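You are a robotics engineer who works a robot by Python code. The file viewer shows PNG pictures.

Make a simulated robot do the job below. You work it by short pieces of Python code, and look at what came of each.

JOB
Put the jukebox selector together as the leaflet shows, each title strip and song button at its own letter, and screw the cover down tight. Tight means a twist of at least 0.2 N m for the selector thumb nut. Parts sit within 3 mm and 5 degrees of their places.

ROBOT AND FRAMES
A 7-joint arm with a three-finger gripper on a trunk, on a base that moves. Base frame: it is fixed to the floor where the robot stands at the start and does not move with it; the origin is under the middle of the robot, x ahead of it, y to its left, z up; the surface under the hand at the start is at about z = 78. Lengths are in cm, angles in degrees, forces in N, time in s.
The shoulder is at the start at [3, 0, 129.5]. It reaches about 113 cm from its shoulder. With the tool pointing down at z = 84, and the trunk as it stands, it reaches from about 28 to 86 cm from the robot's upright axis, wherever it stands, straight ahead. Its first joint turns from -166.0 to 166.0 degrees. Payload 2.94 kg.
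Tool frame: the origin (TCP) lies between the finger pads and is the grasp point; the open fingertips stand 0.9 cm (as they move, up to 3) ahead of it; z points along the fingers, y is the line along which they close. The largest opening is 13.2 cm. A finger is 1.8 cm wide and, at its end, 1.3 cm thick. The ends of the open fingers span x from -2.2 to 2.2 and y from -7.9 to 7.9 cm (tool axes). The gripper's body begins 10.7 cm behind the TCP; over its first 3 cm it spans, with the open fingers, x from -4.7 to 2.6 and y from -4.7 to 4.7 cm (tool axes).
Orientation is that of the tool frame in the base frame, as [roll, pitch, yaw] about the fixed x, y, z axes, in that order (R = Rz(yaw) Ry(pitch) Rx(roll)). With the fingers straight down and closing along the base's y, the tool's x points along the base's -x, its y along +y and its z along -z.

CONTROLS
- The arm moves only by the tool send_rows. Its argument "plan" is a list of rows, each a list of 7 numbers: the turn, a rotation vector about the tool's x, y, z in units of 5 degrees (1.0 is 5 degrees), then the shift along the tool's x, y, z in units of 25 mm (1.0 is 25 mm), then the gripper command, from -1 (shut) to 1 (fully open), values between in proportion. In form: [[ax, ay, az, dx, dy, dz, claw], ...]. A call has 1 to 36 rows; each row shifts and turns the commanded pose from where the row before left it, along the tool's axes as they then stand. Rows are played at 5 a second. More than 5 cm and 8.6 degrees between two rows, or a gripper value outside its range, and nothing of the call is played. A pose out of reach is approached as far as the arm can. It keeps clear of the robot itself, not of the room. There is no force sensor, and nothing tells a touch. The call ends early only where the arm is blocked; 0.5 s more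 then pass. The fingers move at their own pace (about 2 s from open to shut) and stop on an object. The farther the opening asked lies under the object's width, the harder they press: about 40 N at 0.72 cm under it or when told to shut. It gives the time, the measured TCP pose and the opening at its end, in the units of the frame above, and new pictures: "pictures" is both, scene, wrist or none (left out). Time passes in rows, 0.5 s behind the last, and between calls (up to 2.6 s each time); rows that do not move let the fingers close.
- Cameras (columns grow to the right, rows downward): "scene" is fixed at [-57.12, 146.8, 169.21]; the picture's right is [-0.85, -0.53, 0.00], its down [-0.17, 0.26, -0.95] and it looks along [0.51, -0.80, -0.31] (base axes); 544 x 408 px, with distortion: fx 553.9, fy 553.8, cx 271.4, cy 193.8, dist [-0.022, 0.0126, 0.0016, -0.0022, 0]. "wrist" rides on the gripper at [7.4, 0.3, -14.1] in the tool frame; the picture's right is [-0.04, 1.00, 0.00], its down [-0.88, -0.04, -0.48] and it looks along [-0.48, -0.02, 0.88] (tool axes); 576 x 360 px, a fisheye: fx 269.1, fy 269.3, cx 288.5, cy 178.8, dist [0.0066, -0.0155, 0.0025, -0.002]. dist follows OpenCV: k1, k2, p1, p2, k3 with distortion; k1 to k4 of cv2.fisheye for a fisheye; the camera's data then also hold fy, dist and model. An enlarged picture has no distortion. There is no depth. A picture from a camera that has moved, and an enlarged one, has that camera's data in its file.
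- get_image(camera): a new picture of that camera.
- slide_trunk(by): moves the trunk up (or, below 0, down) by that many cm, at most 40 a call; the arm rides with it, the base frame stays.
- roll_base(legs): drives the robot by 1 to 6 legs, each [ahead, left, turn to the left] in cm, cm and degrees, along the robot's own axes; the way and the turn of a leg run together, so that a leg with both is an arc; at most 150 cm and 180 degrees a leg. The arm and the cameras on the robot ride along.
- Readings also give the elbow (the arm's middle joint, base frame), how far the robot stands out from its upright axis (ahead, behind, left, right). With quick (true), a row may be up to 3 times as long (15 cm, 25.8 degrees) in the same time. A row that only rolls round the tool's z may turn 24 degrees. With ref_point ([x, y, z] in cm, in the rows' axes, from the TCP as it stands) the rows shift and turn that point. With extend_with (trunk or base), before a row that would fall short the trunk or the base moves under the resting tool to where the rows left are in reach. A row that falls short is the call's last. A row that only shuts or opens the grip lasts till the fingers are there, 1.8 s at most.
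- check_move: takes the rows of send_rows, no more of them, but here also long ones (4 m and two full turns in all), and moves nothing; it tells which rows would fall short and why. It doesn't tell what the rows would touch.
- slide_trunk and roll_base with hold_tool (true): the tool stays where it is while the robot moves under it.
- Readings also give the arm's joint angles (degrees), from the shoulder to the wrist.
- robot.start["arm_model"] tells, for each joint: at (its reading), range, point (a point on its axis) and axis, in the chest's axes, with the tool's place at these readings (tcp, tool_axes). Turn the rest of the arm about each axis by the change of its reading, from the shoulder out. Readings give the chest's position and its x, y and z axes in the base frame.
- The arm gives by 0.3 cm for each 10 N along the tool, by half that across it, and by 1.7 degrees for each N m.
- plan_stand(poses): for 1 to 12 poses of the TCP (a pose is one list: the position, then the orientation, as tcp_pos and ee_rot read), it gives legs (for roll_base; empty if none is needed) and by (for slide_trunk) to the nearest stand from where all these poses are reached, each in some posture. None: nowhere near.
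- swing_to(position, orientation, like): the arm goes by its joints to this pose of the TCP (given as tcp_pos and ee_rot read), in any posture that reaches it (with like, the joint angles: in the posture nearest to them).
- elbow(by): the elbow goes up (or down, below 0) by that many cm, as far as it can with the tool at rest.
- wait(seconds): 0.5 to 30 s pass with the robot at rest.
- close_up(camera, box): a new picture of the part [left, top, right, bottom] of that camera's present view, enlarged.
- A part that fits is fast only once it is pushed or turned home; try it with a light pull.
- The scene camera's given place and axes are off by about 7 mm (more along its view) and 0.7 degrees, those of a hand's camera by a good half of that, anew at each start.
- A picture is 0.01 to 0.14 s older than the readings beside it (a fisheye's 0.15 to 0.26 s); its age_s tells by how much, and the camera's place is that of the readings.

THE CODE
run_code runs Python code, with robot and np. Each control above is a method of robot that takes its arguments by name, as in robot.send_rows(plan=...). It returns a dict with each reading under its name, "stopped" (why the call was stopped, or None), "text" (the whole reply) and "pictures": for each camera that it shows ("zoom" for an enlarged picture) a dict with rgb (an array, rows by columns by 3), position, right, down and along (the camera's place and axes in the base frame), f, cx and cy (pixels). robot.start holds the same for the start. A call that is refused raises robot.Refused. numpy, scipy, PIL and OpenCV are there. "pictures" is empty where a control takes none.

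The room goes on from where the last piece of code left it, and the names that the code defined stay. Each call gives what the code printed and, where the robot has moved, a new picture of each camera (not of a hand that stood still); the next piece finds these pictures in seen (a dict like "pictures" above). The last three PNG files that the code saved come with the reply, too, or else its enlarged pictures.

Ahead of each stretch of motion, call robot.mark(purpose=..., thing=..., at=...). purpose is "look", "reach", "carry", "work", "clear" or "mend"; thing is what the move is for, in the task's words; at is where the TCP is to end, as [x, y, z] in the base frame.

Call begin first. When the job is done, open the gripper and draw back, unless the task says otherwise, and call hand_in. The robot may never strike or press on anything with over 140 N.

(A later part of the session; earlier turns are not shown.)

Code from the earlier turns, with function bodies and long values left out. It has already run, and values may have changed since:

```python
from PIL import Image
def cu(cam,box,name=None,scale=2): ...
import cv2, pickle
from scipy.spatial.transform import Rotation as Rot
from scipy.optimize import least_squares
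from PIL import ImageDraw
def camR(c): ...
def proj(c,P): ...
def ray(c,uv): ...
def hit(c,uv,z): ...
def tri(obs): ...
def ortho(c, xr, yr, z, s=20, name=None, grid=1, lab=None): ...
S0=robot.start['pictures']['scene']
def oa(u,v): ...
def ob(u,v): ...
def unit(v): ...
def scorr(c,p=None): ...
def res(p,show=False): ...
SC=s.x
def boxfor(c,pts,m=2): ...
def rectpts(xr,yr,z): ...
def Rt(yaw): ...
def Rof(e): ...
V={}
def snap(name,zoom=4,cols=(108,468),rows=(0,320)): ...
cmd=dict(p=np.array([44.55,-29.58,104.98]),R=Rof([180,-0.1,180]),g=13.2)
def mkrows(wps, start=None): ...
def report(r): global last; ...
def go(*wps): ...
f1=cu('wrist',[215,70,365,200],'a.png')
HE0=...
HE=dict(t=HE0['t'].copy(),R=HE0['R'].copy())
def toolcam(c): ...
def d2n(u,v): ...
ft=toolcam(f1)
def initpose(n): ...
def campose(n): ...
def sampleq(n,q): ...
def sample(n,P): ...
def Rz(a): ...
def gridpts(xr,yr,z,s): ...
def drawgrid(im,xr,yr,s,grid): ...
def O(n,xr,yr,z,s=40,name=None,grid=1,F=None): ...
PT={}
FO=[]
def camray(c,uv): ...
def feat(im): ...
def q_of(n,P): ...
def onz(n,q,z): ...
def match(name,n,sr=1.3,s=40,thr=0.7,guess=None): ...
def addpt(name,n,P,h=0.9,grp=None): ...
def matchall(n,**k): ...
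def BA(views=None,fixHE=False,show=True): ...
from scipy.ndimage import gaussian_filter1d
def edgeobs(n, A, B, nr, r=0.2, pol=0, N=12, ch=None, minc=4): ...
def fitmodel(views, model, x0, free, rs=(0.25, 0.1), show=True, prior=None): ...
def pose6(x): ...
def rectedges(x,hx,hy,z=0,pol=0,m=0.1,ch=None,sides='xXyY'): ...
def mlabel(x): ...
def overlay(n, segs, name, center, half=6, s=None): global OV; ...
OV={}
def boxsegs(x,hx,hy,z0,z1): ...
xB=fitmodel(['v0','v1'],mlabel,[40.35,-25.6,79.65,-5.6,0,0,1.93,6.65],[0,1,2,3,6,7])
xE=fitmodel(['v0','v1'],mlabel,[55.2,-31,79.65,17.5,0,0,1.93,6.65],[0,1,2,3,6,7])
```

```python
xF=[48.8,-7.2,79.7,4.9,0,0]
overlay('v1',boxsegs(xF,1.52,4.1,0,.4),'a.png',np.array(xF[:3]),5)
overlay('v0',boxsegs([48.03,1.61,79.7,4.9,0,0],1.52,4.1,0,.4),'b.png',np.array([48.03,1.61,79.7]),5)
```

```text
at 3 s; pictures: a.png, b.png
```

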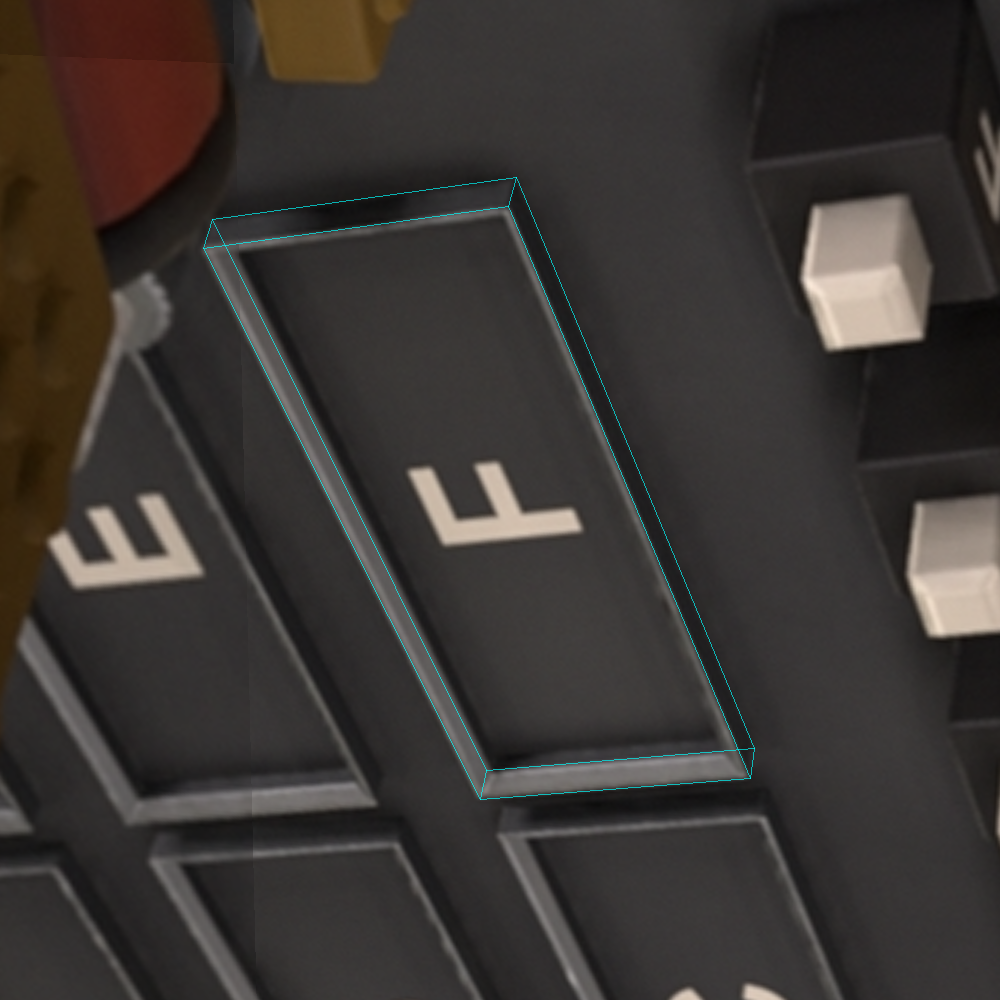

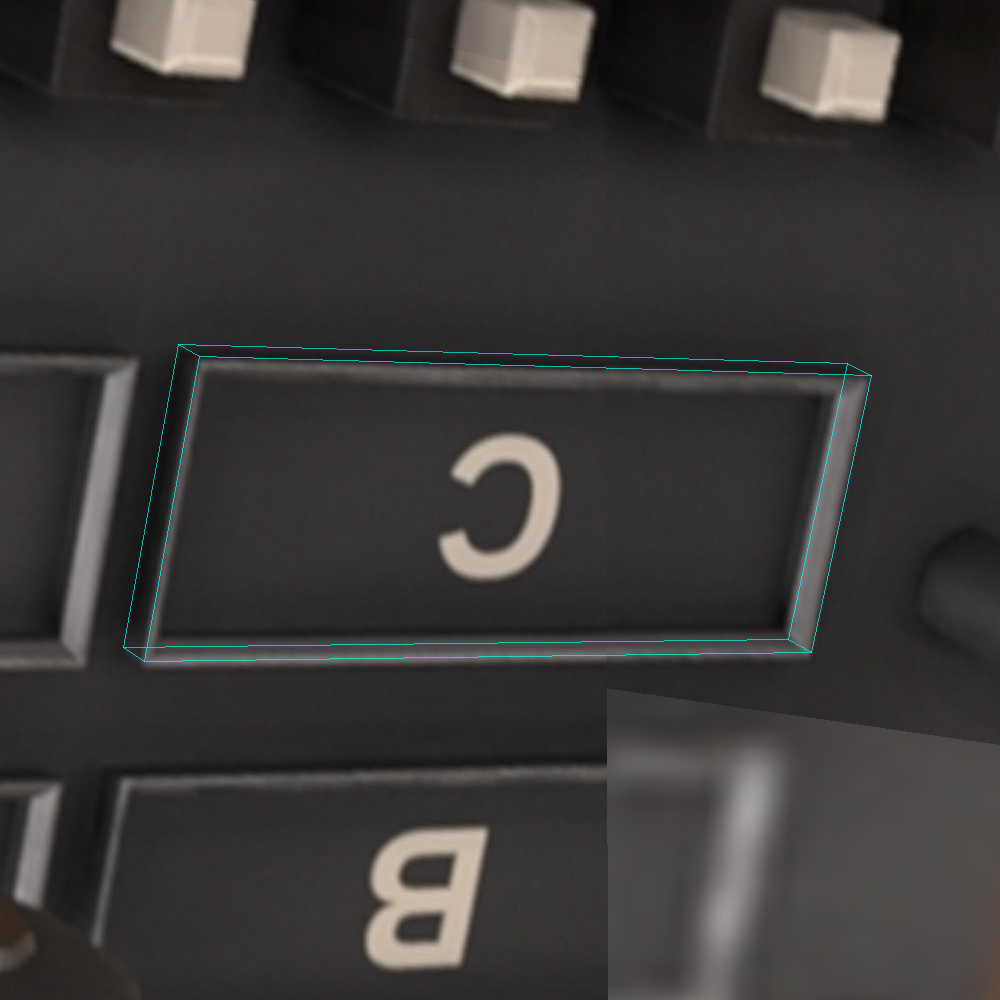

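```python
def sync(n):
    print('sync',V[n]['p']-cmd['p'],Rot.from_matrix(V[n]['R']@cmd['R'].T).as_rotvec(degrees=True))
    cmd['p']=V[n]['p'].copy(); cmd['R']=V[n]['R'].copy()
def blank():
    import os
    Image.new('RGB',(8,8)).save('z.png')
sync('v1')
ZT=78.33
robot.mark(purpose='reach',thing='title strip B',at=[40.28,-25.5,81.85])
go(([40.28,-25.5,84],264.0,3.8,3),([40.28,-25.5,81.85],None,None,1.1),(None,None,None),(None,None,1.8))
robot.mark(purpose='carry',thing='title strip B',at=[52.24,1.98,83.2])
go(([40.28,-25.5,86],None,None,2.1),([41.5,-23,90.5],None,None),([51.5,0,90.5],274.9,None),([52.24,1.98,87],None,None,2.1))
snap('v2'); initpose('v2')
overlay('v2',[],'a.png',np.array([52.24,1.98,82]),9)
```

```text
sync [-0.08  0.04  0.18] [-0.23 -0.1  -0.12]
t 5.1 tcp [40.17, -25.39, 82.18] [179.7, -0.1, -96.0] gap 1.8 err [-0.11  0.11  0.33] [-0.07  0.31 -0.  ] stop None J [34.2, 33.9, 41.8, 96.5, -1.5, 7.8, -116.7]
t 8.6 tcp [52.19, 2.22, 86.94] [179.9, 0.3, -85.2] gap 1.8 err [-0.05  0.24 -0.06] [ 0.29  0.13 -0.1 ] stop None J [-2.3, 30.5, 38.6, 95.4, 1.2, 15.4, -93.7]
v2 cam in tool [  7.63   0.18 -14.14] [[-0.0423, 0.9991, -0.001], [-0.8797, -0.0377, -0.474], [-0.4736, -0.0191, 0.8805]] 9 6.2
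at 9 s; pictures: scene, wrist, a.png
```

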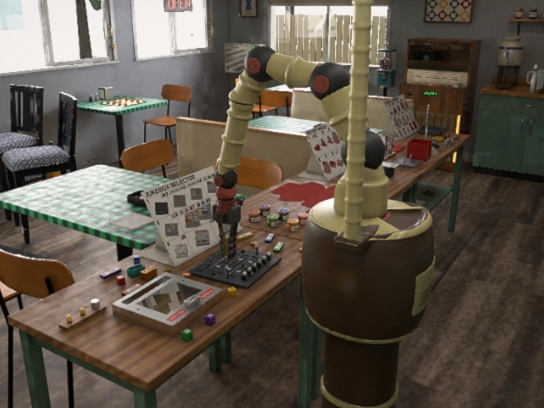

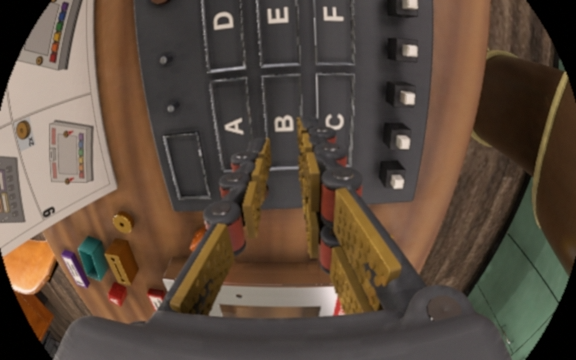

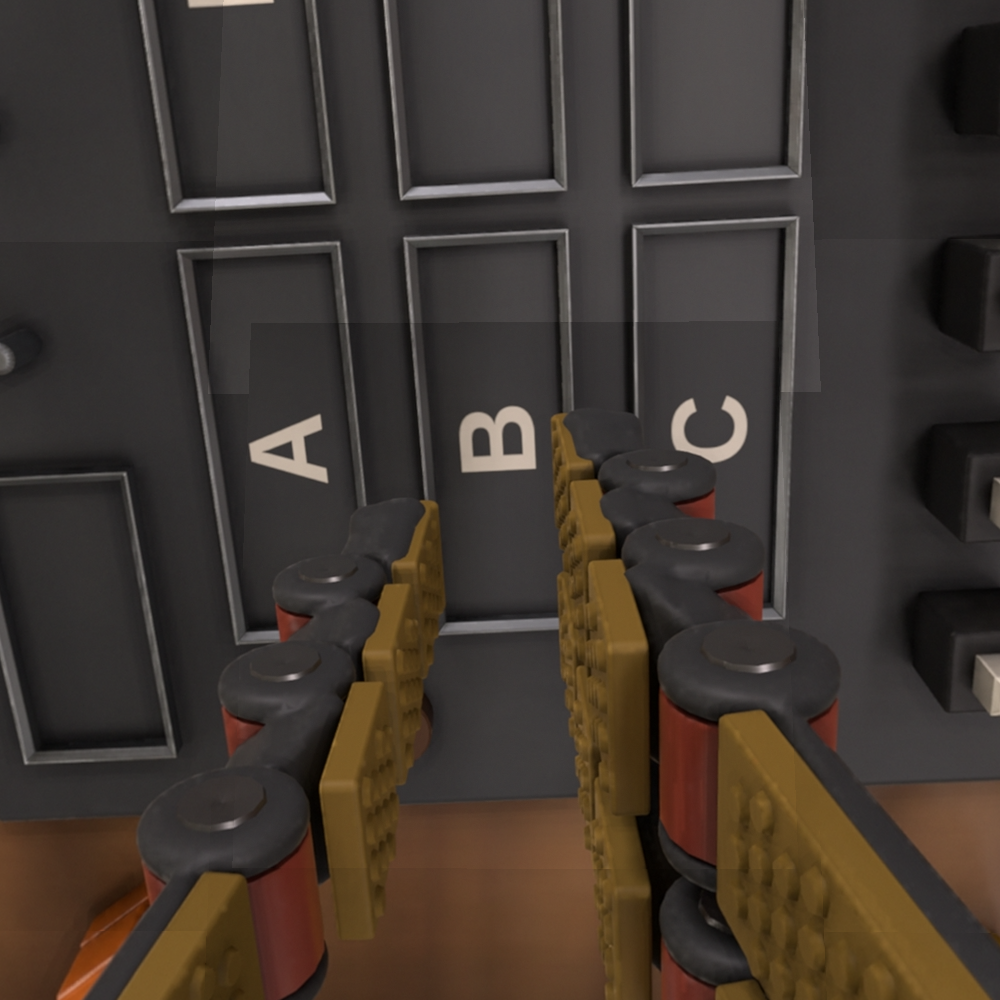

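```python
addpt('LE','v1',onz('v1',q_of('v1',(53.55,-6.65,79.3)),79.7),0.9,'plate') if False else None
addpt('LA','v2',(56.45,2.35,79.7),0.9,'plate'); addpt('LE','v2',(53.0,-6.8,79.7),0.9,'plate')
for i,P in enumerate([(42.7,2.05),(42.4,5.65)]): addpt('stem'+'BA'[i],'v2',(*P,82.65),0.6,'stem')
for n in ('v0','v1','v2'): matchall(n,sr=.8,thr=.85)
BA()
for k,p in PT.items(): print(k,p['P'],list(p['obs']))
cu('scene',[255,228,305,265],'a.png')
g2=scorr(cu('scene',[205,225,265,280],'b.png'))
f2=cu('wrist',[235,90,335,190],'c.png')
```

```text
v0 {'stemB': 0.92}
v1 {'sB1': 0.99, 'sB2': 0.99, 'sD2': 1.0, 'sD3': 0.99, 'sE1': 1.0, 'sE2': 0.99, 'LC': 1.0, 'LF': 1.0, 'LB': 1.0, 'nut1': 0.96, 'stemF': 0.94, 'stemE': 0.95, 'stemD': 0.95, 'stemC': 0.94, 'LA': 0.93, 'LE': 0.9}
v2 {'LC': 0.89, 'LF': 0.97, 'LB': 0.97}
HE [-0.53  0.34  0.08 -0.02 -0.17 -0.48] rms 0.007 bad []
  v0 [ 0.02 -0.04 -0.06 -0.04 -0.01 -0.02]
  v1 [-0.02 -0.01 -0.06 -0.02  0.01  0.02]
  v2 [-0.01  0.05  0.16  0.    0.02 -0.01]
 z plate 79.858
 z stem 82.674
 z strip 79.721
sB1 [ 40.55 -23.05  79.72] ['v0', 'v1']
sB2 [ 40.22 -27.77  79.72] ['v0', 'v1']
sD2 [ 48.   -27.34  79.72] ['v0', 'v1']
sD3 [ 47.53 -25.17  79.72] ['v0', 'v1']
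sE1 [ 54.39 -28.67  79.72] ['v0', 'v1']
sE2 [ 55.73 -33.02  79.72] ['v0', 'v1']
sC1 [ 65.8 -24.1  79.3] ['v0']
sC2 [ 64.6 -28.2  79.3] ['v0']
LC [48.11  1.24 79.86] ['v0', 'v1', 'v2']
LF [48.81 -7.5  79.86] ['v0', 'v1', 'v2']
LB [52.28  1.6  79.85] ['v0', 'v1', 'v2']
nut1 [ 57.68 -22.34  79.91] ['v0', 'v1']
stemF [ 44.03 -12.42  82.67] ['v0', 'v1']
stemE [43.74 -8.77 82.67] ['v0', 'v1']
stemD [43.41 -5.26 82.68] ['v0', 'v1']
stemC [43.13 -1.75 82.68] ['v0', 'v1']
LA [56.46  2.39 79.85] ['v2', 'v1']
LE [52.96 -6.74 79.86] ['v2', 'v1']
stemB [42.62  2.21 82.66] ['v2', 'v0']
stemA [42.4   5.65 82.65] ['v2']
at 9 s; pictures: a.png, b.png, c.png
```

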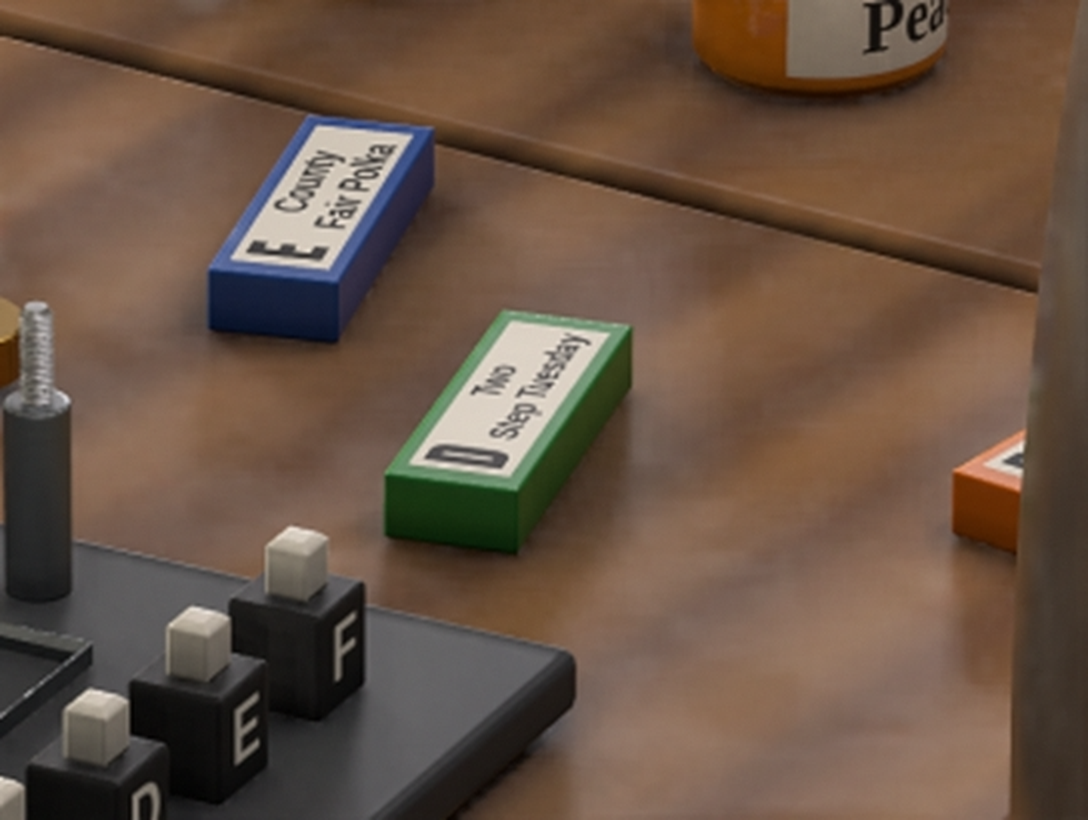

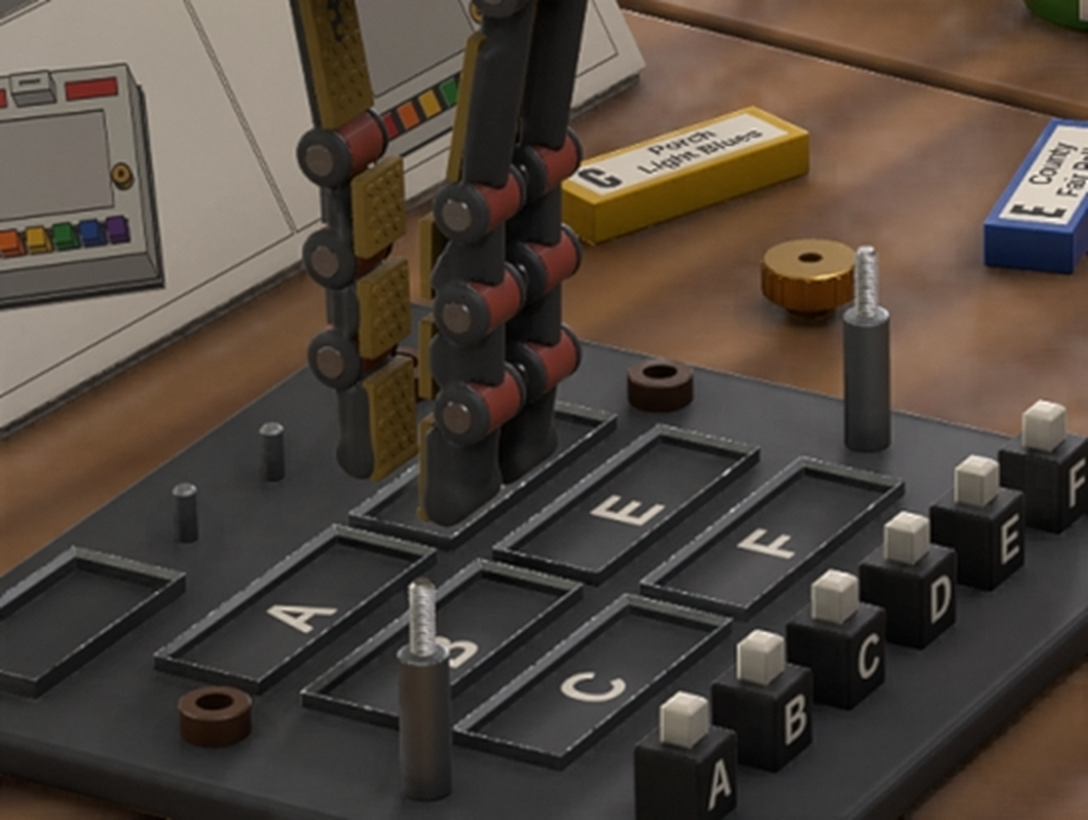

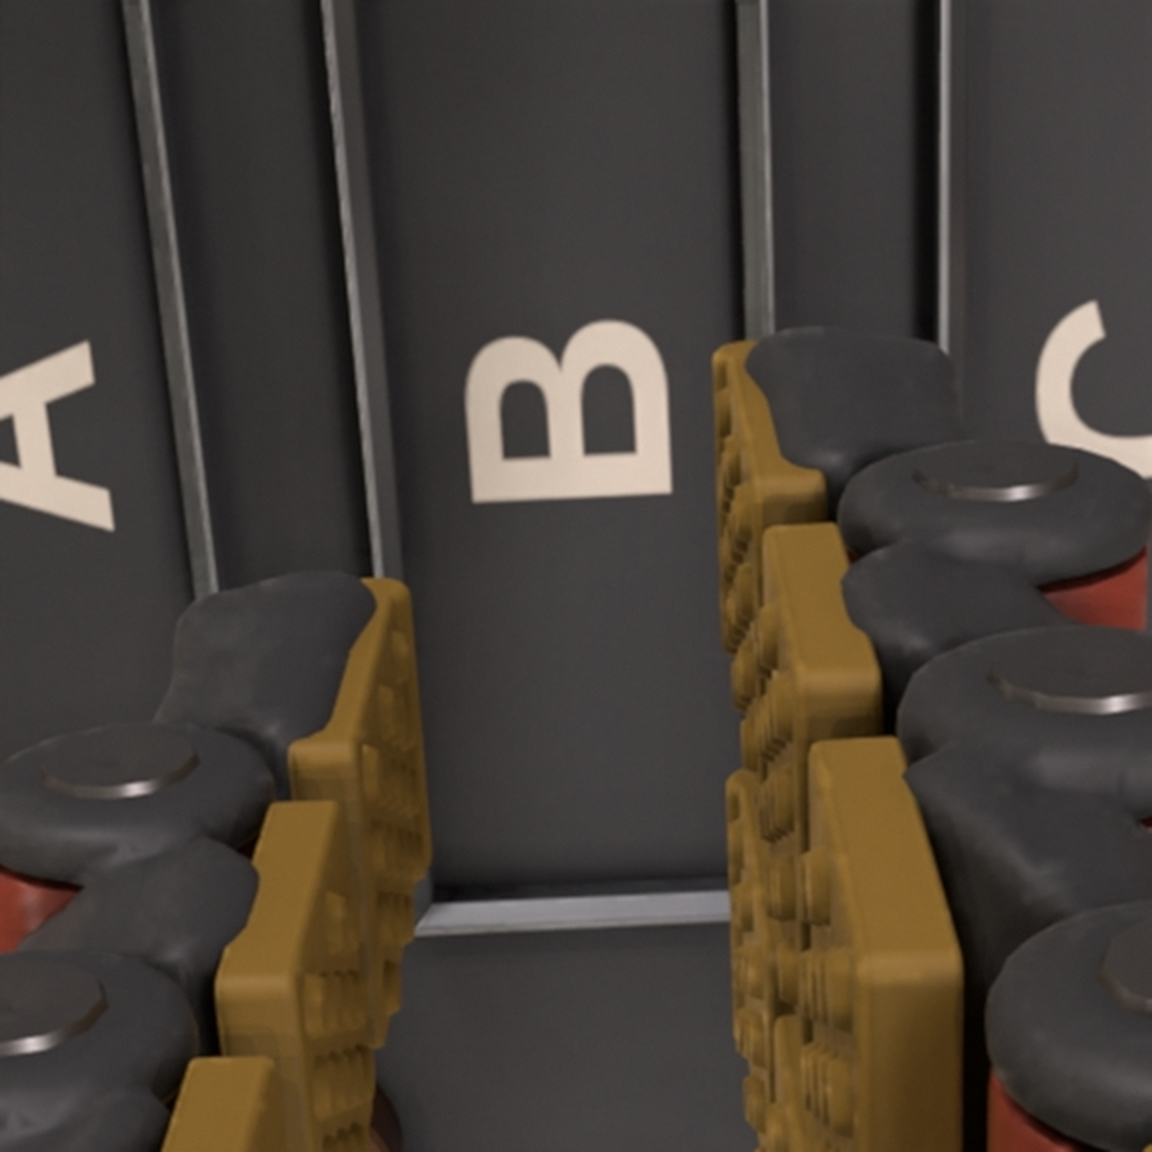

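```python
SO=[]  # scene observations: (point name, ray in scene camera frame)
def smatch(z,name,sr=1.0,s=40):
    pt=PT[name]; h=pt['h']; P=onz(pt['ref'],pt['obs'][pt['ref']],pt['P'][2])
    T=feat(O(pt['ref'],(P[0]-h-.5,P[0]+h+.5),(P[1]-h-.5,P[1]+h+.5),P[2],s)); k=int(.5*s); T=T[k:-k,k:-k]
    uv=proj(z,gridpts((P[0]-h-sr,P[0]+h+sr),(P[1]-h-sr,P[1]+h+sr),P[2],s)).astype(np.float32)
    I=feat(cv2.remap(np.ascontiguousarray(z['rgb']),uv[...,0],uv[...,1],cv2.INTER_CUBIC))
    M=cv2.matchTemplate(I,T,cv2.TM_CCOEFF_NORMED); i,j=np.unravel_index(M.argmax(),M.shape)
    Q=P+np.array([sr-i/s,sr-j/s,0]); return M[i,j],camR(z)@unit(Q-z['position'])
zs=scorr(cu('scene',[205,222,295,290]))
for k in ['LA','LC','LE','LF','sD2','sD3','sE1','sE2']:
    sc,q=smatch(zs,k,1.5); print(k,round(sc,2),end='; ')
    if sc>.6: SO.append((k,q))
def sfit():
    global SC
    def f(p):
        c=scorr(S0,p); R=camR(c)
        return np.concatenate([np.cross(R@(PT[k]['P']-c['position']),q)/.04 for k,q in SO]+[p/.7])
    s=least_squares(f,SC); SC=s.x; print('SC',SC,f(SC)[:-6].reshape(-1,3).round(1).tolist())
sfit()
def wcam(n,c):
    d=dict(c); d['position'],Rc=campose(n); d['right'],d['down'],d['along']=Rc; return d
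def rescene(c):
    d=dict(c); S=scorr(S0)
    for k in('position','right','down','along'): d[k]=S[k]
    return d
g2=rescene(g2); w2=wcam('v2',f2)
P,e=tri([(g2,d2n(375,479)),(w2,d2n(431,862))]); print('single tip',P,e,V['v2']['R'].T@(P-V['v2']['p']))
for uv in [(714,355),(412,590),(431,862),(727,650),(727,780),(733,1025)]: print(hit(toolcam(f2),d2n(*uv),2.9))
za=rescene(cu('scene',[255,228,305,265]))
print(hit(za,d2n(953,470),79.7),hit(za,d2n(1022,432),79.7),hit(za,d2n(1018,487),79.7),hit(za,d2n(953,533),78.4))
I=Image.fromarray(g2['rgb']).resize((1088*2,820*2),Image.BICUBIC); d=ImageDraw.Draw(I)
for P in [(2.2,.95,2.9),(-2.2,.95,2.9),(.9,-.95,2.9),(-.9,-.95,2.9),(-.4,.95,2.9)]:
    u,v=(proj(g2,V['v2']['p']+V['v2']['R']@P)+.5)*4; d.ellipse([u-4,v-4,u+4,v+4],outline='cyan')
I.crop((500,600,1300,1200)).save('a.png')
```

```text
LA 0.94; LC 0.96; LE 0.94; LF 0.96; sD2 0.79; sD3 0.72; sE1 0.93; sE2 0.7; SC [ 0.48 -0.96  0.48  0.72  0.18 -0.28] [[0.5, -0.0, 0.0], [-0.6, 0.1, -0.1], [-0.1, -0.6, 0.1], [-0.6, 0.2, -0.0], [0.1, 0.1, -0.0], [-0.2, 0.2, -0.0], [0.5, -0.1, 0.0], [0.4, 0.0, -0.0]]
single tip [53.1   2.97 84.76] [np.float64(0.03606317944379407), np.float64(0.03606317944381354)] [-0.73 -0.93  2.36]
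[2.18 0.95 2.9 ]
[ 0.84 -0.92  2.9 ]
[-0.96 -0.95  2.9 ]
[0.36 0.96 2.9 ]
[-0.5   0.93  2.9 ]
[-2.23  0.91  2.9 ]
[ 39.04 -26.55  79.7 ] [ 38.79 -28.63  79.7 ] [ 37.7  -26.52  79.7 ] [ 39.1  -26.68  78.4 ]
at 9 s; pictures: a.png
```

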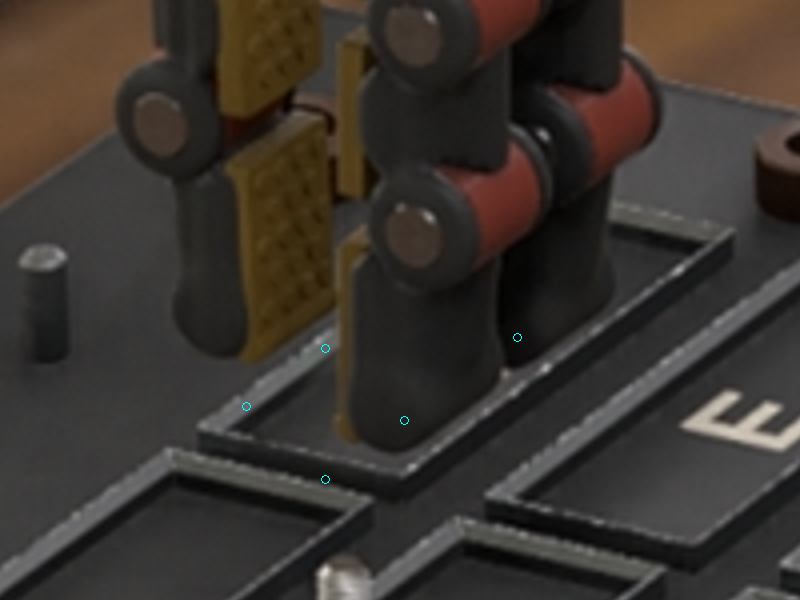

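```python
v=V['v0']
overlay('v0',[],'a.png',v['p']+v['R']@np.array([0,6.6,.9]),3)
overlay('v0',[],'b.png',v['p']+v['R']@np.array([0,-6.6,.9]),3)
```

```text
at 9 s; pictures: a.png, b.png
```

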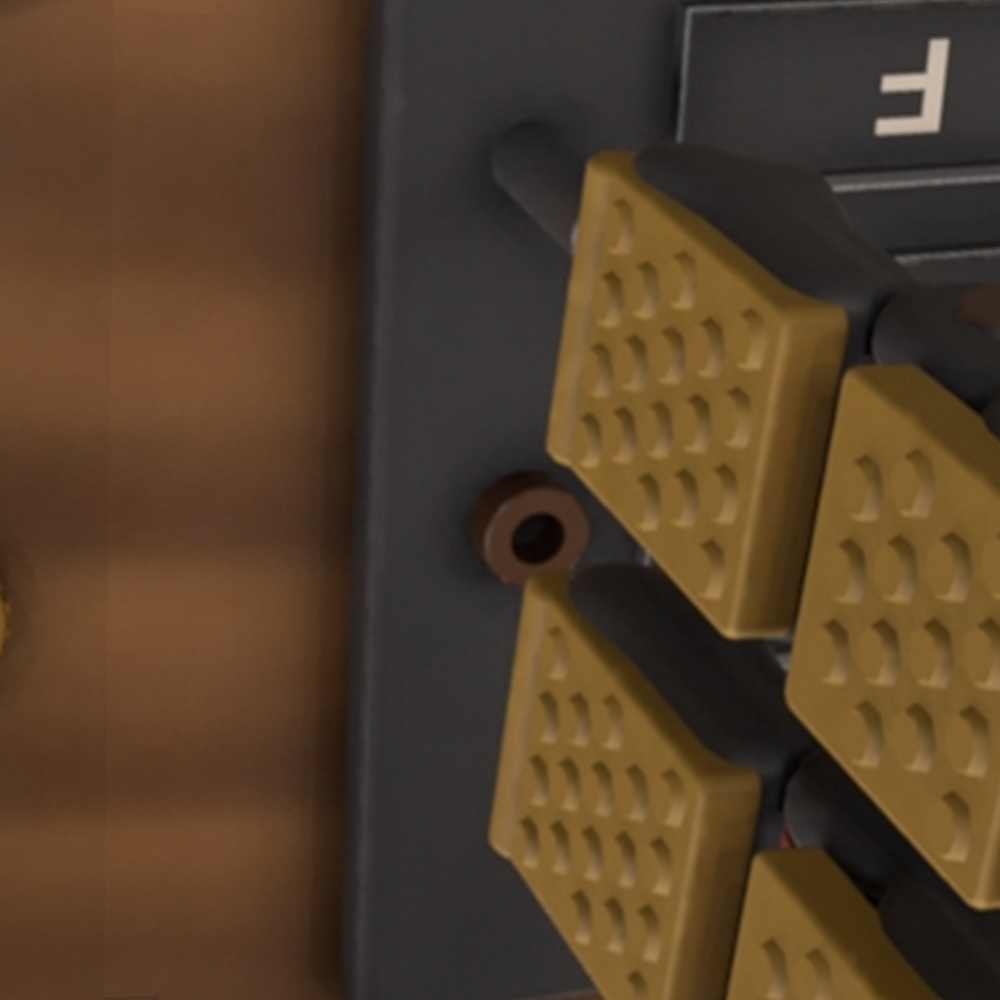

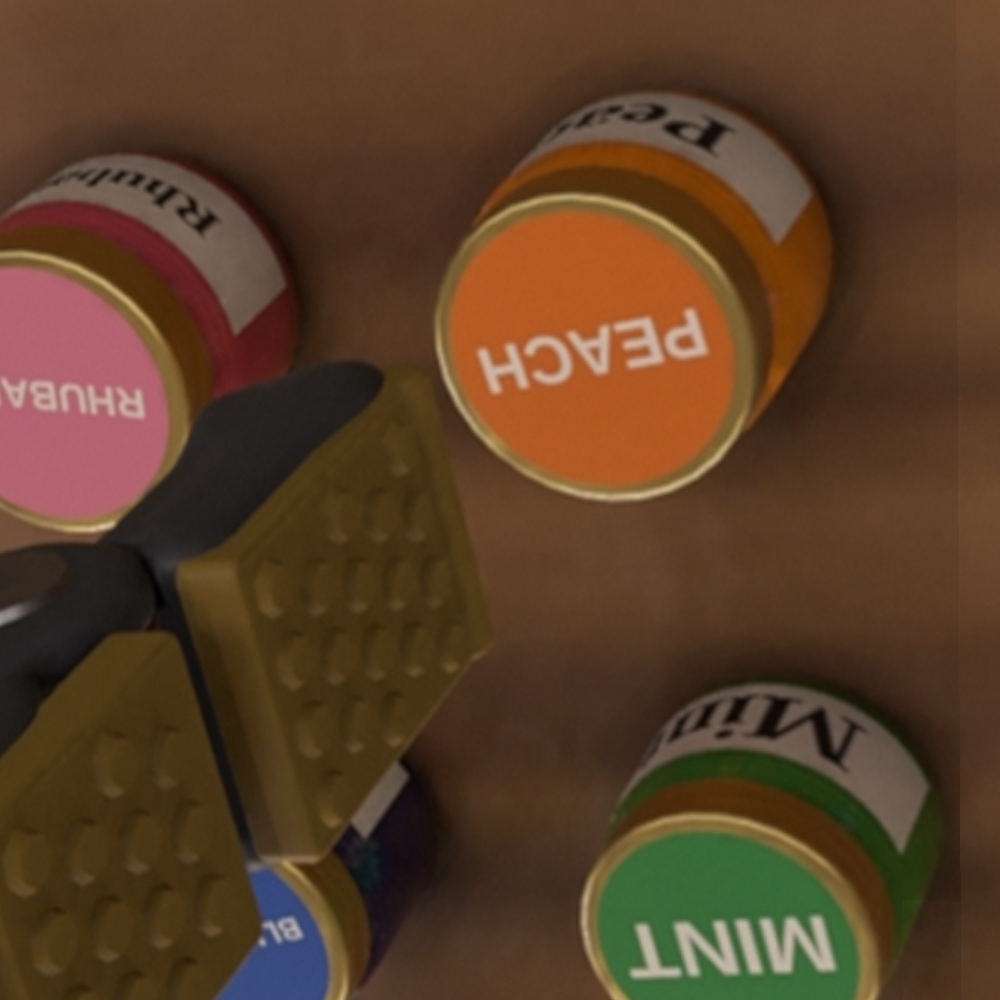

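```python
def ovq(name,n,u,v):
    C,d=OV[name](u,v); return campose(n)[1]@d
FO=[(camray(f1,d2n(*uv)),sx,sy,4.15) for uv,sx,sy in [((760,474),1,1),((762,903),-1,1),((300,636),1,-1),((319,808),-1,-1)]]
FO+=[(camray(f2,d2n(*uv)),sx,sy,1.8) for uv,sx,sy in [((714,355),1,1),((733,1025),-1,1),((412,590),1,-1),((431,862),-1,-1)]]
FO+=[(ovq('a.png','v0',589,160),1,1,13.19),(ovq('a.png','v0',489,842),-1,1,13.19),(ovq('b.png','v0',430,376),1,-1,13.19),(ovq('b.png','v0',493,644),-1,-1,13.19)]
SF=[(camray(g2,((500+252)/4-.5,(600+362)/4-.5)),'v2',-1,-1,1.8),(camray(g2,((500+337)/4-.5,(600+436)/4-.5)),'v2',-1,1,1.8)]
FP=np.array([2.14,.87,0.03,2.7,0.9])  # half span, half width, pad offset, reach at 4.1, reach when open
def ext(g,fp=None):
    fp=FP if fp is None else fp
    dz=fp[3]-fp[4]; L=(4.55**2+dz**2)/(2*dz); return fp[3]-(L-np.sqrt(L*L-((g-4.1)/2)**2))
def ftip(sx,sy,g,fp): return np.array([sx*(fp[0] if sy>0 else fp[1]),sy*(g/2+fp[2]),ext(g,fp)])
from scipy.sparse import lil_matrix
def BA(views=None,show=True):
    global SC,FP
    vs=[n for n in (views or V)]; so={k for k,q in SO}; ps=[k for k,p in PT.items() if sum(n in vs for n in p['obs'])>1]
    grps=sorted({PT[k]['grp'] for k in ps if PT[k]['grp']}); NG=17
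    x0=np.concatenate([HE['t']-HE0['t'],Rot.from_matrix(HE0['R'].T@HE['R']).as_rotvec(degrees=True),SC,FP]+[np.r_[V[n]['p']-V[n]['p0'],Rot.from_matrix(V[n]['R']@V[n]['R0'].T).as_rotvec(degrees=True)] for n in vs]+[PT[k]['P'] for k in ps])
    ob=[(i,vs.index(n),q) for i,k in enumerate(ps) for n,q in PT[k]['obs'].items() if n in vs]
    pi=np.array([o[0] for o in ob]); vi=np.array([o[1] for o in ob]); Q=np.array([o[2] for o in ob])
    R0=np.array([V[n]['R0'] for n in vs]); p0=np.array([V[n]['p0'] for n in vs]); nv=len(vs)
    gi=[[i for i,k in enumerate(ps) if PT[k]['grp']==g] for g in grps]
    sp=np.array([V[n].get('sig',[.07]*3+[.07]*3) for n in vs]); RS0=camR(S0)
    si=[ps.index(k) for k,q in SO if k in ps]; sq=np.array([q for k,q in SO if k in ps])
    fr=np.array([o[0] for o in FO])
    def unpack(x):
        t=HE0['t']+x[:3]; Rh=HE0['R']@Rot.from_rotvec(x[3:6],degrees=True).as_matrix()
        d=x[NG:NG+6*nv].reshape(-1,6); R=Rot.from_rotvec(d[:,3:],degrees=True).as_matrix()@R0
        return t,Rh,d,p0+d[:,:3],R,x[NG+6*nv:].reshape(-1,3)
    def f(x,raw=False):
        t,Rh,d,p,R,P=unpack(x); fp=x[12:17]
        L=np.einsum('nji,nj->ni',R[vi],P[pi]-p[vi])-t; q=L@Rh.T; e=np.cross(q,Q)
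        ef=np.cross((np.array([ftip(*o[1:],fp) for o in FO])-t)@Rh.T,fr)
        Rs=RS0@Rot.from_rotvec(x[9:12],degrees=True).as_matrix().T; Cs=S0['position']+x[6:9]
        es=np.cross((P[si]-Cs)@Rs.T,sq)
        eg=np.array([np.cross(Rs@(p[vs.index(o[1])]+R[vs.index(o[1])]@ftip(*o[2:],fp)-Cs),o[0]) for o in SF])
        if raw: return [np.linalg.norm(a,axis=1) for a in (e,ef,es,eg)]
        out=[(e/0.015).ravel(),x[:3]/.4,x[3:6]/.4,x[6:12]/.8,(d/sp).ravel(),ef.ravel()/.03,es.ravel()/.03,eg.ravel()/.04,[(fp[2]-.03)/.05,(fp[4]-.9)/.15,(fp[3]-3)/.4]]
        for g in gi: out.append((P[g,2]-P[g,2].mean())/0.02)
        return np.concatenate(out)
    s=least_squares(f,x0,loss='soft_l1',f_scale=2.5)
    t,Rh,d,p,R,P=unpack(s.x); HE['t']=t; HE['R']=Rh; SC=s.x[6:12].copy(); FP=s.x[12:17].copy()
    for i,n in enumerate(vs): V[n]['p']=p[i]; V[n]['R']=R[i]
    for i,k in enumerate(ps): PT[k]['P']=P[i].copy()
    e,ef,es,eg=f(s.x,True)
    if show:
        print('HE',s.x[:6],'SC',SC,'FP',FP,'rms',np.sqrt((e**2).mean()).round(3),'bad',[(ps[a],vs[b],round(c,2)) for a,b,c in zip(pi,vi,e) if c>0.05]); print(ef,es,eg)
        for i,n in enumerate(vs): print(' ',n,d[i])
        for g,ii in zip(grps,gi): print(' z',g,P[ii,2].mean().round(3))
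for k in('sB1','sB2'): PT[k]['live']=False
BA()
for n in ('v0','v1','v2'): matchall(n,sr=.5,thr=.85)
BA()
print(ext(2.5))
for k,p in PT.items(): print(k,p['P'],list(p['obs']))
```

```text
HE [-0.68  0.3   0.52  0.01 -0.21 -0.27] SC [ 0.37 -0.46  0.1   0.56  0.4  -0.18] FP [2.16 0.88 0.03 3.05 0.83] rms 0.007 bad []
[0.01 0.05 0.01 0.02 0.01 0.04 0.05 0.04 0.02 0.03 0.02 0.02] [0.01 0.01 0.01 0.01 0.   0.01 0.01 0.01] [0.06 0.04]
  v0 [-0.02  0.01 -0.05 -0.02  0.01 -0.01]
  v1 [ 0.02 -0.1  -0.07 -0.01 -0.    0.01]
  v2 [-0.    0.08  0.14  0.01  0.02 -0.01]
 z plate 79.32
 z stem 82.16
 z strip 79.254
v0 {'stemB': 0.92}
v1 {'sD2': 0.99, 'sD3': 0.99, 'sE1': 0.99, 'sE2': 0.99, 'LC': 0.99, 'LF': 1.0, 'LB': 1.0, 'nut1': 0.96, 'stemF': 0.94, 'stemE': 0.95, 'stemD': 0.95, 'stemC': 0.95, 'LA': 0.94, 'LE': 0.91}
v2 {'LC': 0.89, 'LF': 0.98, 'LB': 0.98}
HE [-0.68  0.3   0.52  0.01 -0.22 -0.27] SC [ 0.38 -0.46  0.09  0.56  0.4  -0.18] FP [2.16 0.88 0.03 3.05 0.83] rms 0.006 bad []
[0.01 0.05 0.01 0.02 0.01 0.04 0.05 0.04 0.02 0.03 0.02 0.02] [0.01 0.01 0.01 0.01 0.   0.01 0.01 0.01] [0.06 0.04]
  v0 [-0.02  0.01 -0.05 -0.02  0.01 -0.02]
  v1 [ 0.01 -0.1  -0.07 -0.01 -0.    0.01]
  v2 [-0.    0.08  0.14  0.01  0.02 -0.01]
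 z plate 79.318
 z stem 82.161
 z strip 79.252
2.994960244995301
sB1 [ 40.6  -22.99  79.25] ['v0', 'v1']
sB2 [ 40.28 -27.72  79.25] ['v0', 'v1']
sD2 [ 48.07 -27.26  79.25] ['v0', 'v1']
sD3 [ 47.59 -25.09  79.25] ['v0', 'v1']
sE1 [ 54.46 -28.58  79.25] ['v0', 'v1']
sE2 [ 55.82 -32.92  79.26] ['v0', 'v1']
sC1 [ 65.8 -24.1  79.3] ['v0']
sC2 [ 64.6 -28.2  79.3] ['v0']
LC [48.1   1.41 79.32] ['v0', 'v1', 'v2']
LF [48.84 -7.35 79.32] ['v0', 'v1', 'v2']
LB [52.28  1.79 79.31] ['v0', 'v1', 'v2']
nut1 [ 57.75 -22.22  79.42] ['v0', 'v1']
stemF [ 44.06 -12.31  82.16] ['v0', 'v1']
stemE [43.76 -8.66 82.16] ['v0', 'v1']
stemD [43.41 -5.14 82.17] ['v0', 'v1']
stemC [43.11 -1.62 82.17] ['v0', 'v1']
LA [56.47  2.59 79.31] ['v2', 'v1']
LE [52.99 -6.58 79.32] ['v2', 'v1']
stemB [42.6   2.36 82.15] ['v2', 'v0']
stemA [42.4   5.65 82.65] ['v2']
at 9 s; pictures: none, as the robot has not moved
```

```python
ZT=77.95; sync('v2')
robot.mark(purpose='mend',thing='title strip B',at=[37.4,-30.2,81.5])
go(([51,0,90.5],None,4.0),([38.5,-27,90.5],264,None),([37.4,-30.2,87],None,None,2.5))
snap('v3'); initpose('v3'); matchall('v3',sr=.6,thr=.85); BA()
O('v3',(31,45),(-38,-22),79.25,50,'a.png')
```

```text
sync [0.01 0.2  0.1 ] [ 0.23  0.16 -0.06]
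t 11.7 tcp [37.77, -30.49, 86.92] [-180.0, 0.2, -95.7] gap 3.99 err [ 0.37 -0.29 -0.08] [ 0.2  -0.02  0.3 ] stop None J [41.4, 27.8, 41.3, 98.4, 1.0, 12.2, -126.7]
v3 cam in tool [  7.55   0.24 -14.19] [[-0.0443, 0.999, 0.0021], [-0.8797, -0.038, -0.474], [-0.4734, -0.0228, 0.8805]] 9 6.4
v3 {'sD2': 0.98, 'sE1': 0.99, 'sE2': 0.9, 'LF': 1.0, 'nut1': 0.96, 'stemF': 0.91, 'LE': 0.87}
HE [-0.69  0.29  0.53  0.04 -0.24 -0.28] SC [ 0.48 -0.57  0.13  0.58  0.39 -0.2 ] FP [2.16 0.87 0.03 3.05 0.83] rms 0.007 bad []
[0.01 0.05 0.01 0.02 0.01 0.04 0.04 0.04 0.02 0.04 0.02 0.02] [0.01 0.01 0.01 0.01 0.   0.01 0.01 0.01] [0.06 0.04]
  v0 [-0.02  0.02 -0.02 -0.02  0.01 -0.02]
  v1 [ 0.01 -0.09 -0.02  0.02  0.02 -0.  ]
  v2 [-0.01  0.08  0.18  0.01  0.02 -0.01]
  v3 [ 0.02 -0.01 -0.1  -0.04 -0.01  0.02]
 z plate 79.363
 z stem 82.223
 z strip 79.279
at 12 s; pictures: scene, wrist, a.png
```

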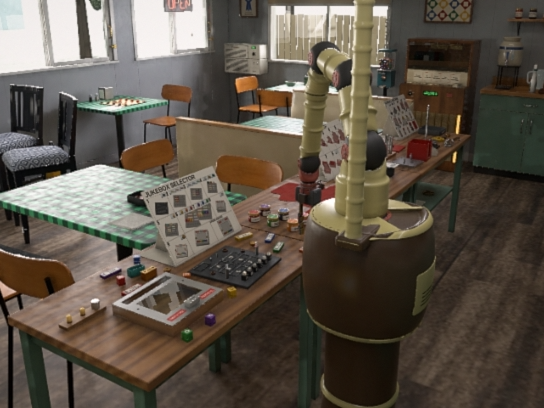

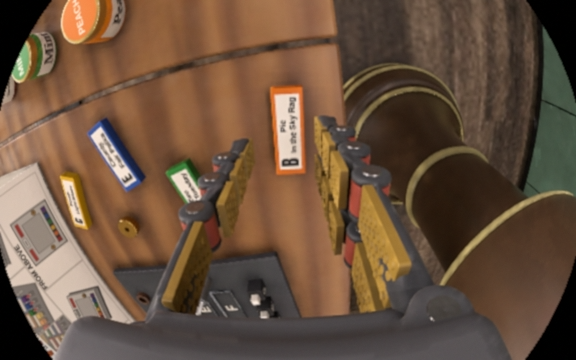

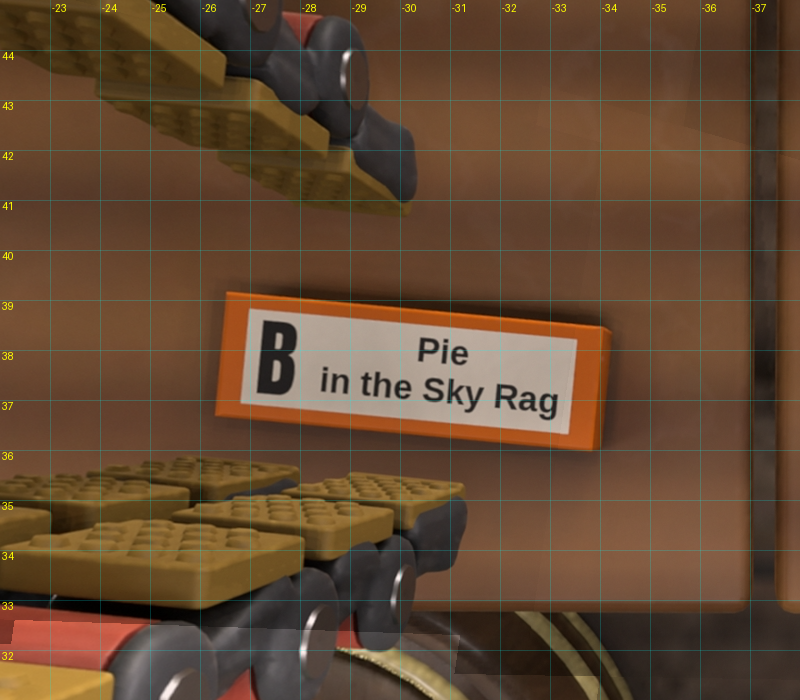

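```python
xE=fitmodel(['v0','v1','v3'],mlabel,[55.3,-30.9,79.28,18,0,0,1.92,6.62],[0,1,2,3,6,7]); LAB=xE[6:8].copy()
xB=fitmodel(['v3'],mlabel,[37.6,-30.15,79.28,-5.4,0,0,*LAB],[0,1,2,3])
sync('v3')
zg=xB[2]-0.78+3.0
go(([xB[0],xB[1],83.6],270+xB[3],3.6,2),([xB[0],xB[1],zg],None,None,1.1),(None,None,None),(None,None,1.8))
def snap2(n,**k):
    snap(n,**k); initpose(n); Image.new('RGB',(4,4)).save('z.png')
snap2('v4',cols=(170,410),rows=(0,220)); matchall('v4',sr=.5,thr=.85)
x=fitmodel(['v4'],mlabel,xB,[0,1,2,3,4,5])
v=V['v4']; print(v['R'].T@(x[:3]-v['p']))
overlay('v4',boxsegs(x,1.24,3.8,0,-1.3),'a.png',x[:3],6)
```

```text
fit [55.271, -30.923, 79.294, 18.084, 0.0, 0.0, 1.914, 6.599] n 119 inl 115 med 0.003
fit [37.585, -30.158, 79.221, -5.355, 0.0, 0.0, 1.914, 6.599] n 40 inl 40 med 0.002
sync [ 0.43 -0.39 -0.13] [ 0.07 -0.1   0.3 ]
t 14.4 tcp [37.18, -29.91, 81.41] [180.0, 0.0, -95.8] gap 2.56 err [-0.4   0.25 -0.03] [-0.   -0.   -0.45] stop None J [41.2, 33.8, 43.7, 94.7, 0.2, 7.5, -125.7]
v4 cam in tool [  7.44   0.22 -14.07] [[-0.0442, 0.999, 0.0016], [-0.8793, -0.0381, -0.4748], [-0.4743, -0.0224, 0.8801]] 4 3.3
v4 {'sE1': 0.88}
fit [37.539, -30.194, 78.927, -6.033, 2.506, 0.818, 1.914, 6.599] n 27 inl 27 med 0.001
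[ 0.22 -0.33  2.47]
at 14 s; pictures: scene, wrist, a.png
```

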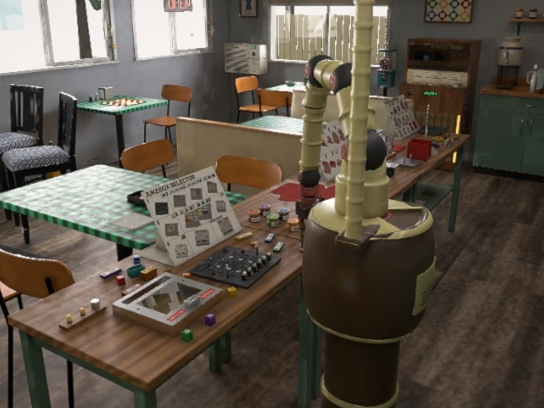

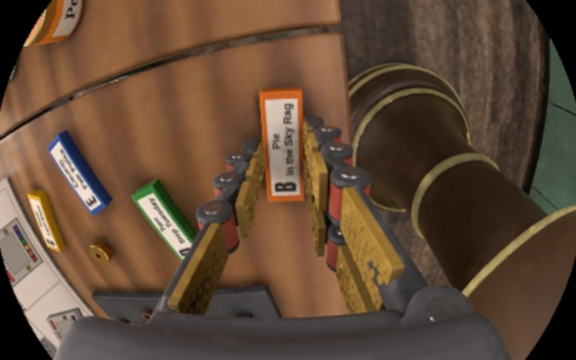

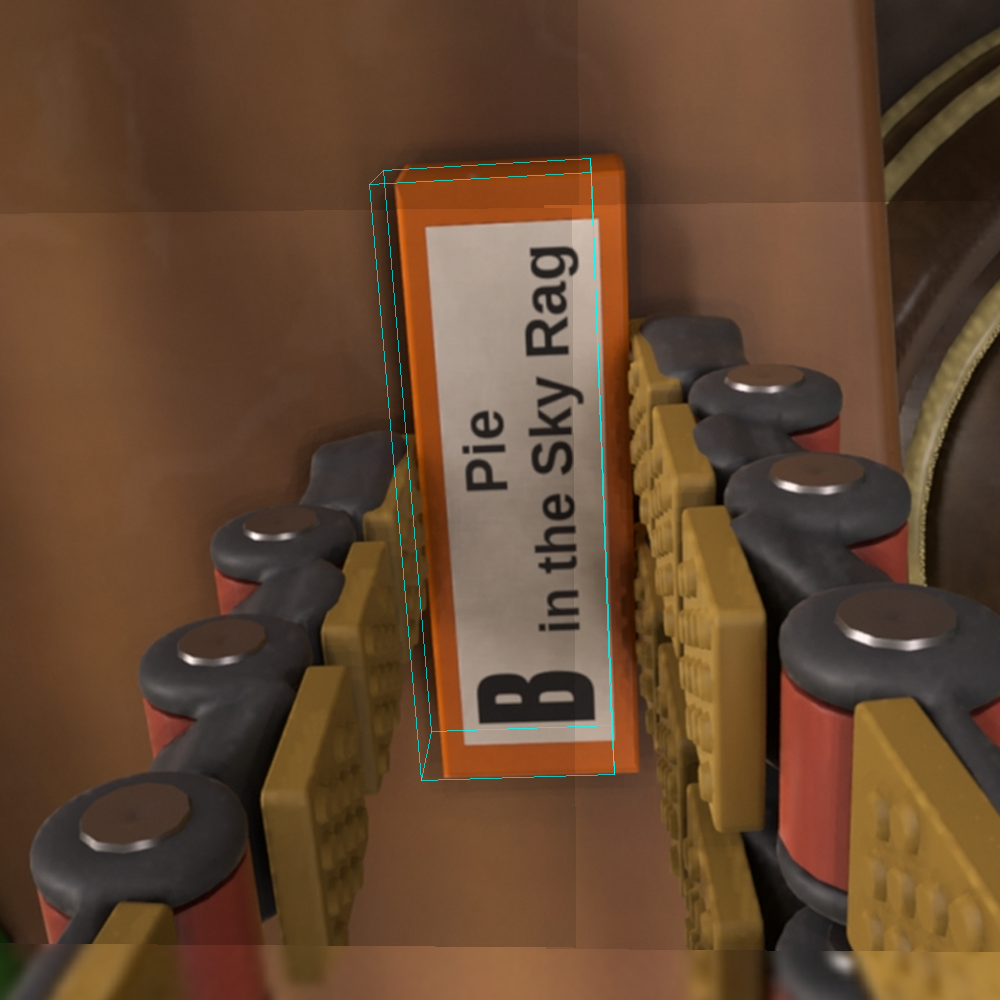

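```python
def heldlabel(n,zt=2.2,xt=0,dyaw=0,show=True):
    v=V[n]; p=v['p']+v['R']@np.array([xt,0,zt]); yaw=np.degrees(np.arctan2(v['R'][1,0],v['R'][0,0]))-270+dyaw
    x=fitmodel([n],mlabel,[*p,(yaw+180)%360-180,0,0,*LAB],[0,1,2,3,4,5],rs=(.3,.12,.06),show=show,prior={4:2,5:2})
    print('in tool',v['R'].T@(x[:3]-v['p'])); return x
x=heldlabel('v4',xt=.2)
cmd['p']=np.array([37.2,-29.95,81.42]); cmd['R']=Rt(264.3)
robot.mark(purpose='carry',thing='title strip B',at=[52.28,1.9,82.8])
go(([37.2,-29.95,85.5],None,None,2.1),([38.5,-27,90.5],None,None),([51.5,0.2,90.5],274.9,None),([52.28,1.9,88.5],None,None),([52.28,1.9,85.5],None,None,1.5),([52.28,1.9,85],None,None))
snap2('v5'); matchall('v5',sr=.6,thr=.85); BA()
x=heldlabel('v5',xt=.2)
overlay('v5',boxsegs(x,1.24,3.8,0,-1.3),'a.png',x[:3],8)
```

```text
fit [37.217, -30.209, 79.101, -6.31, 0.818, 0.141, 1.914, 6.599] n 40 inl 40 med 0.001
in tool [ 0.26 -0.01  2.3 ]
t 18.4 tcp [52.23, 2.17, 85.19] [180.0, -0.2, -85.0] gap 2.56 err [-0.05  0.27  0.19] [-0.2  -0.02  0.1 ] stop None J [-2.5, 32.4, 40.9, 92.7, -0.4, 13.7, -92.2]
v5 cam in tool [  7.56   0.32 -14.09] [[-0.0434, 0.9991, 0.0023], [-0.8784, -0.0371, -0.4765], [-0.476, -0.0227, 0.8792]] 9 6.3
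v5 {'LF': 0.96, 'LA': 0.99, 'LE': 1.0, 'stemB': 0.99, 'stemA': 0.99}
HE [-0.69  0.29  0.52  0.01 -0.26 -0.25] SC [ 0.32 -0.61  0.14  0.59  0.39 -0.16] FP [2.16 0.87 0.03 3.05 0.83] rms 0.007 bad []
[0.01 0.05 0.01 0.02 0.01 0.04 0.04 0.04 0.02 0.03 0.02 0.01] [0.01 0.01 0.01 0.01 0.   0.01 0.01 0.01] [0.07 0.04]
  v0 [-0.02 -0.01 -0.03 -0.04 -0.   -0.03]
  v1 [ 0.   -0.14 -0.05  0.01  0.03 -0.01]
  v2 [-0.02  0.05  0.13  0.01  0.02 -0.01]
  v3 [ 0.02 -0.07 -0.13 -0.05 -0.01  0.01]
  v4 [-0.02  0.14  0.03  0.   -0.01  0.03]
  v5 [0.03 0.03 0.05 0.   0.01 0.01]
 z plate 79.312
 z stem 82.165
 z strip 79.226
fit [52.32, 1.861, 82.948, 4.588, 0.528, 0.219, 1.914, 6.599] n 40 inl 40 med 0.001
in tool [ 0.27 -0.02  2.3 ]
at 18 s; pictures: scene, wrist, a.png
```

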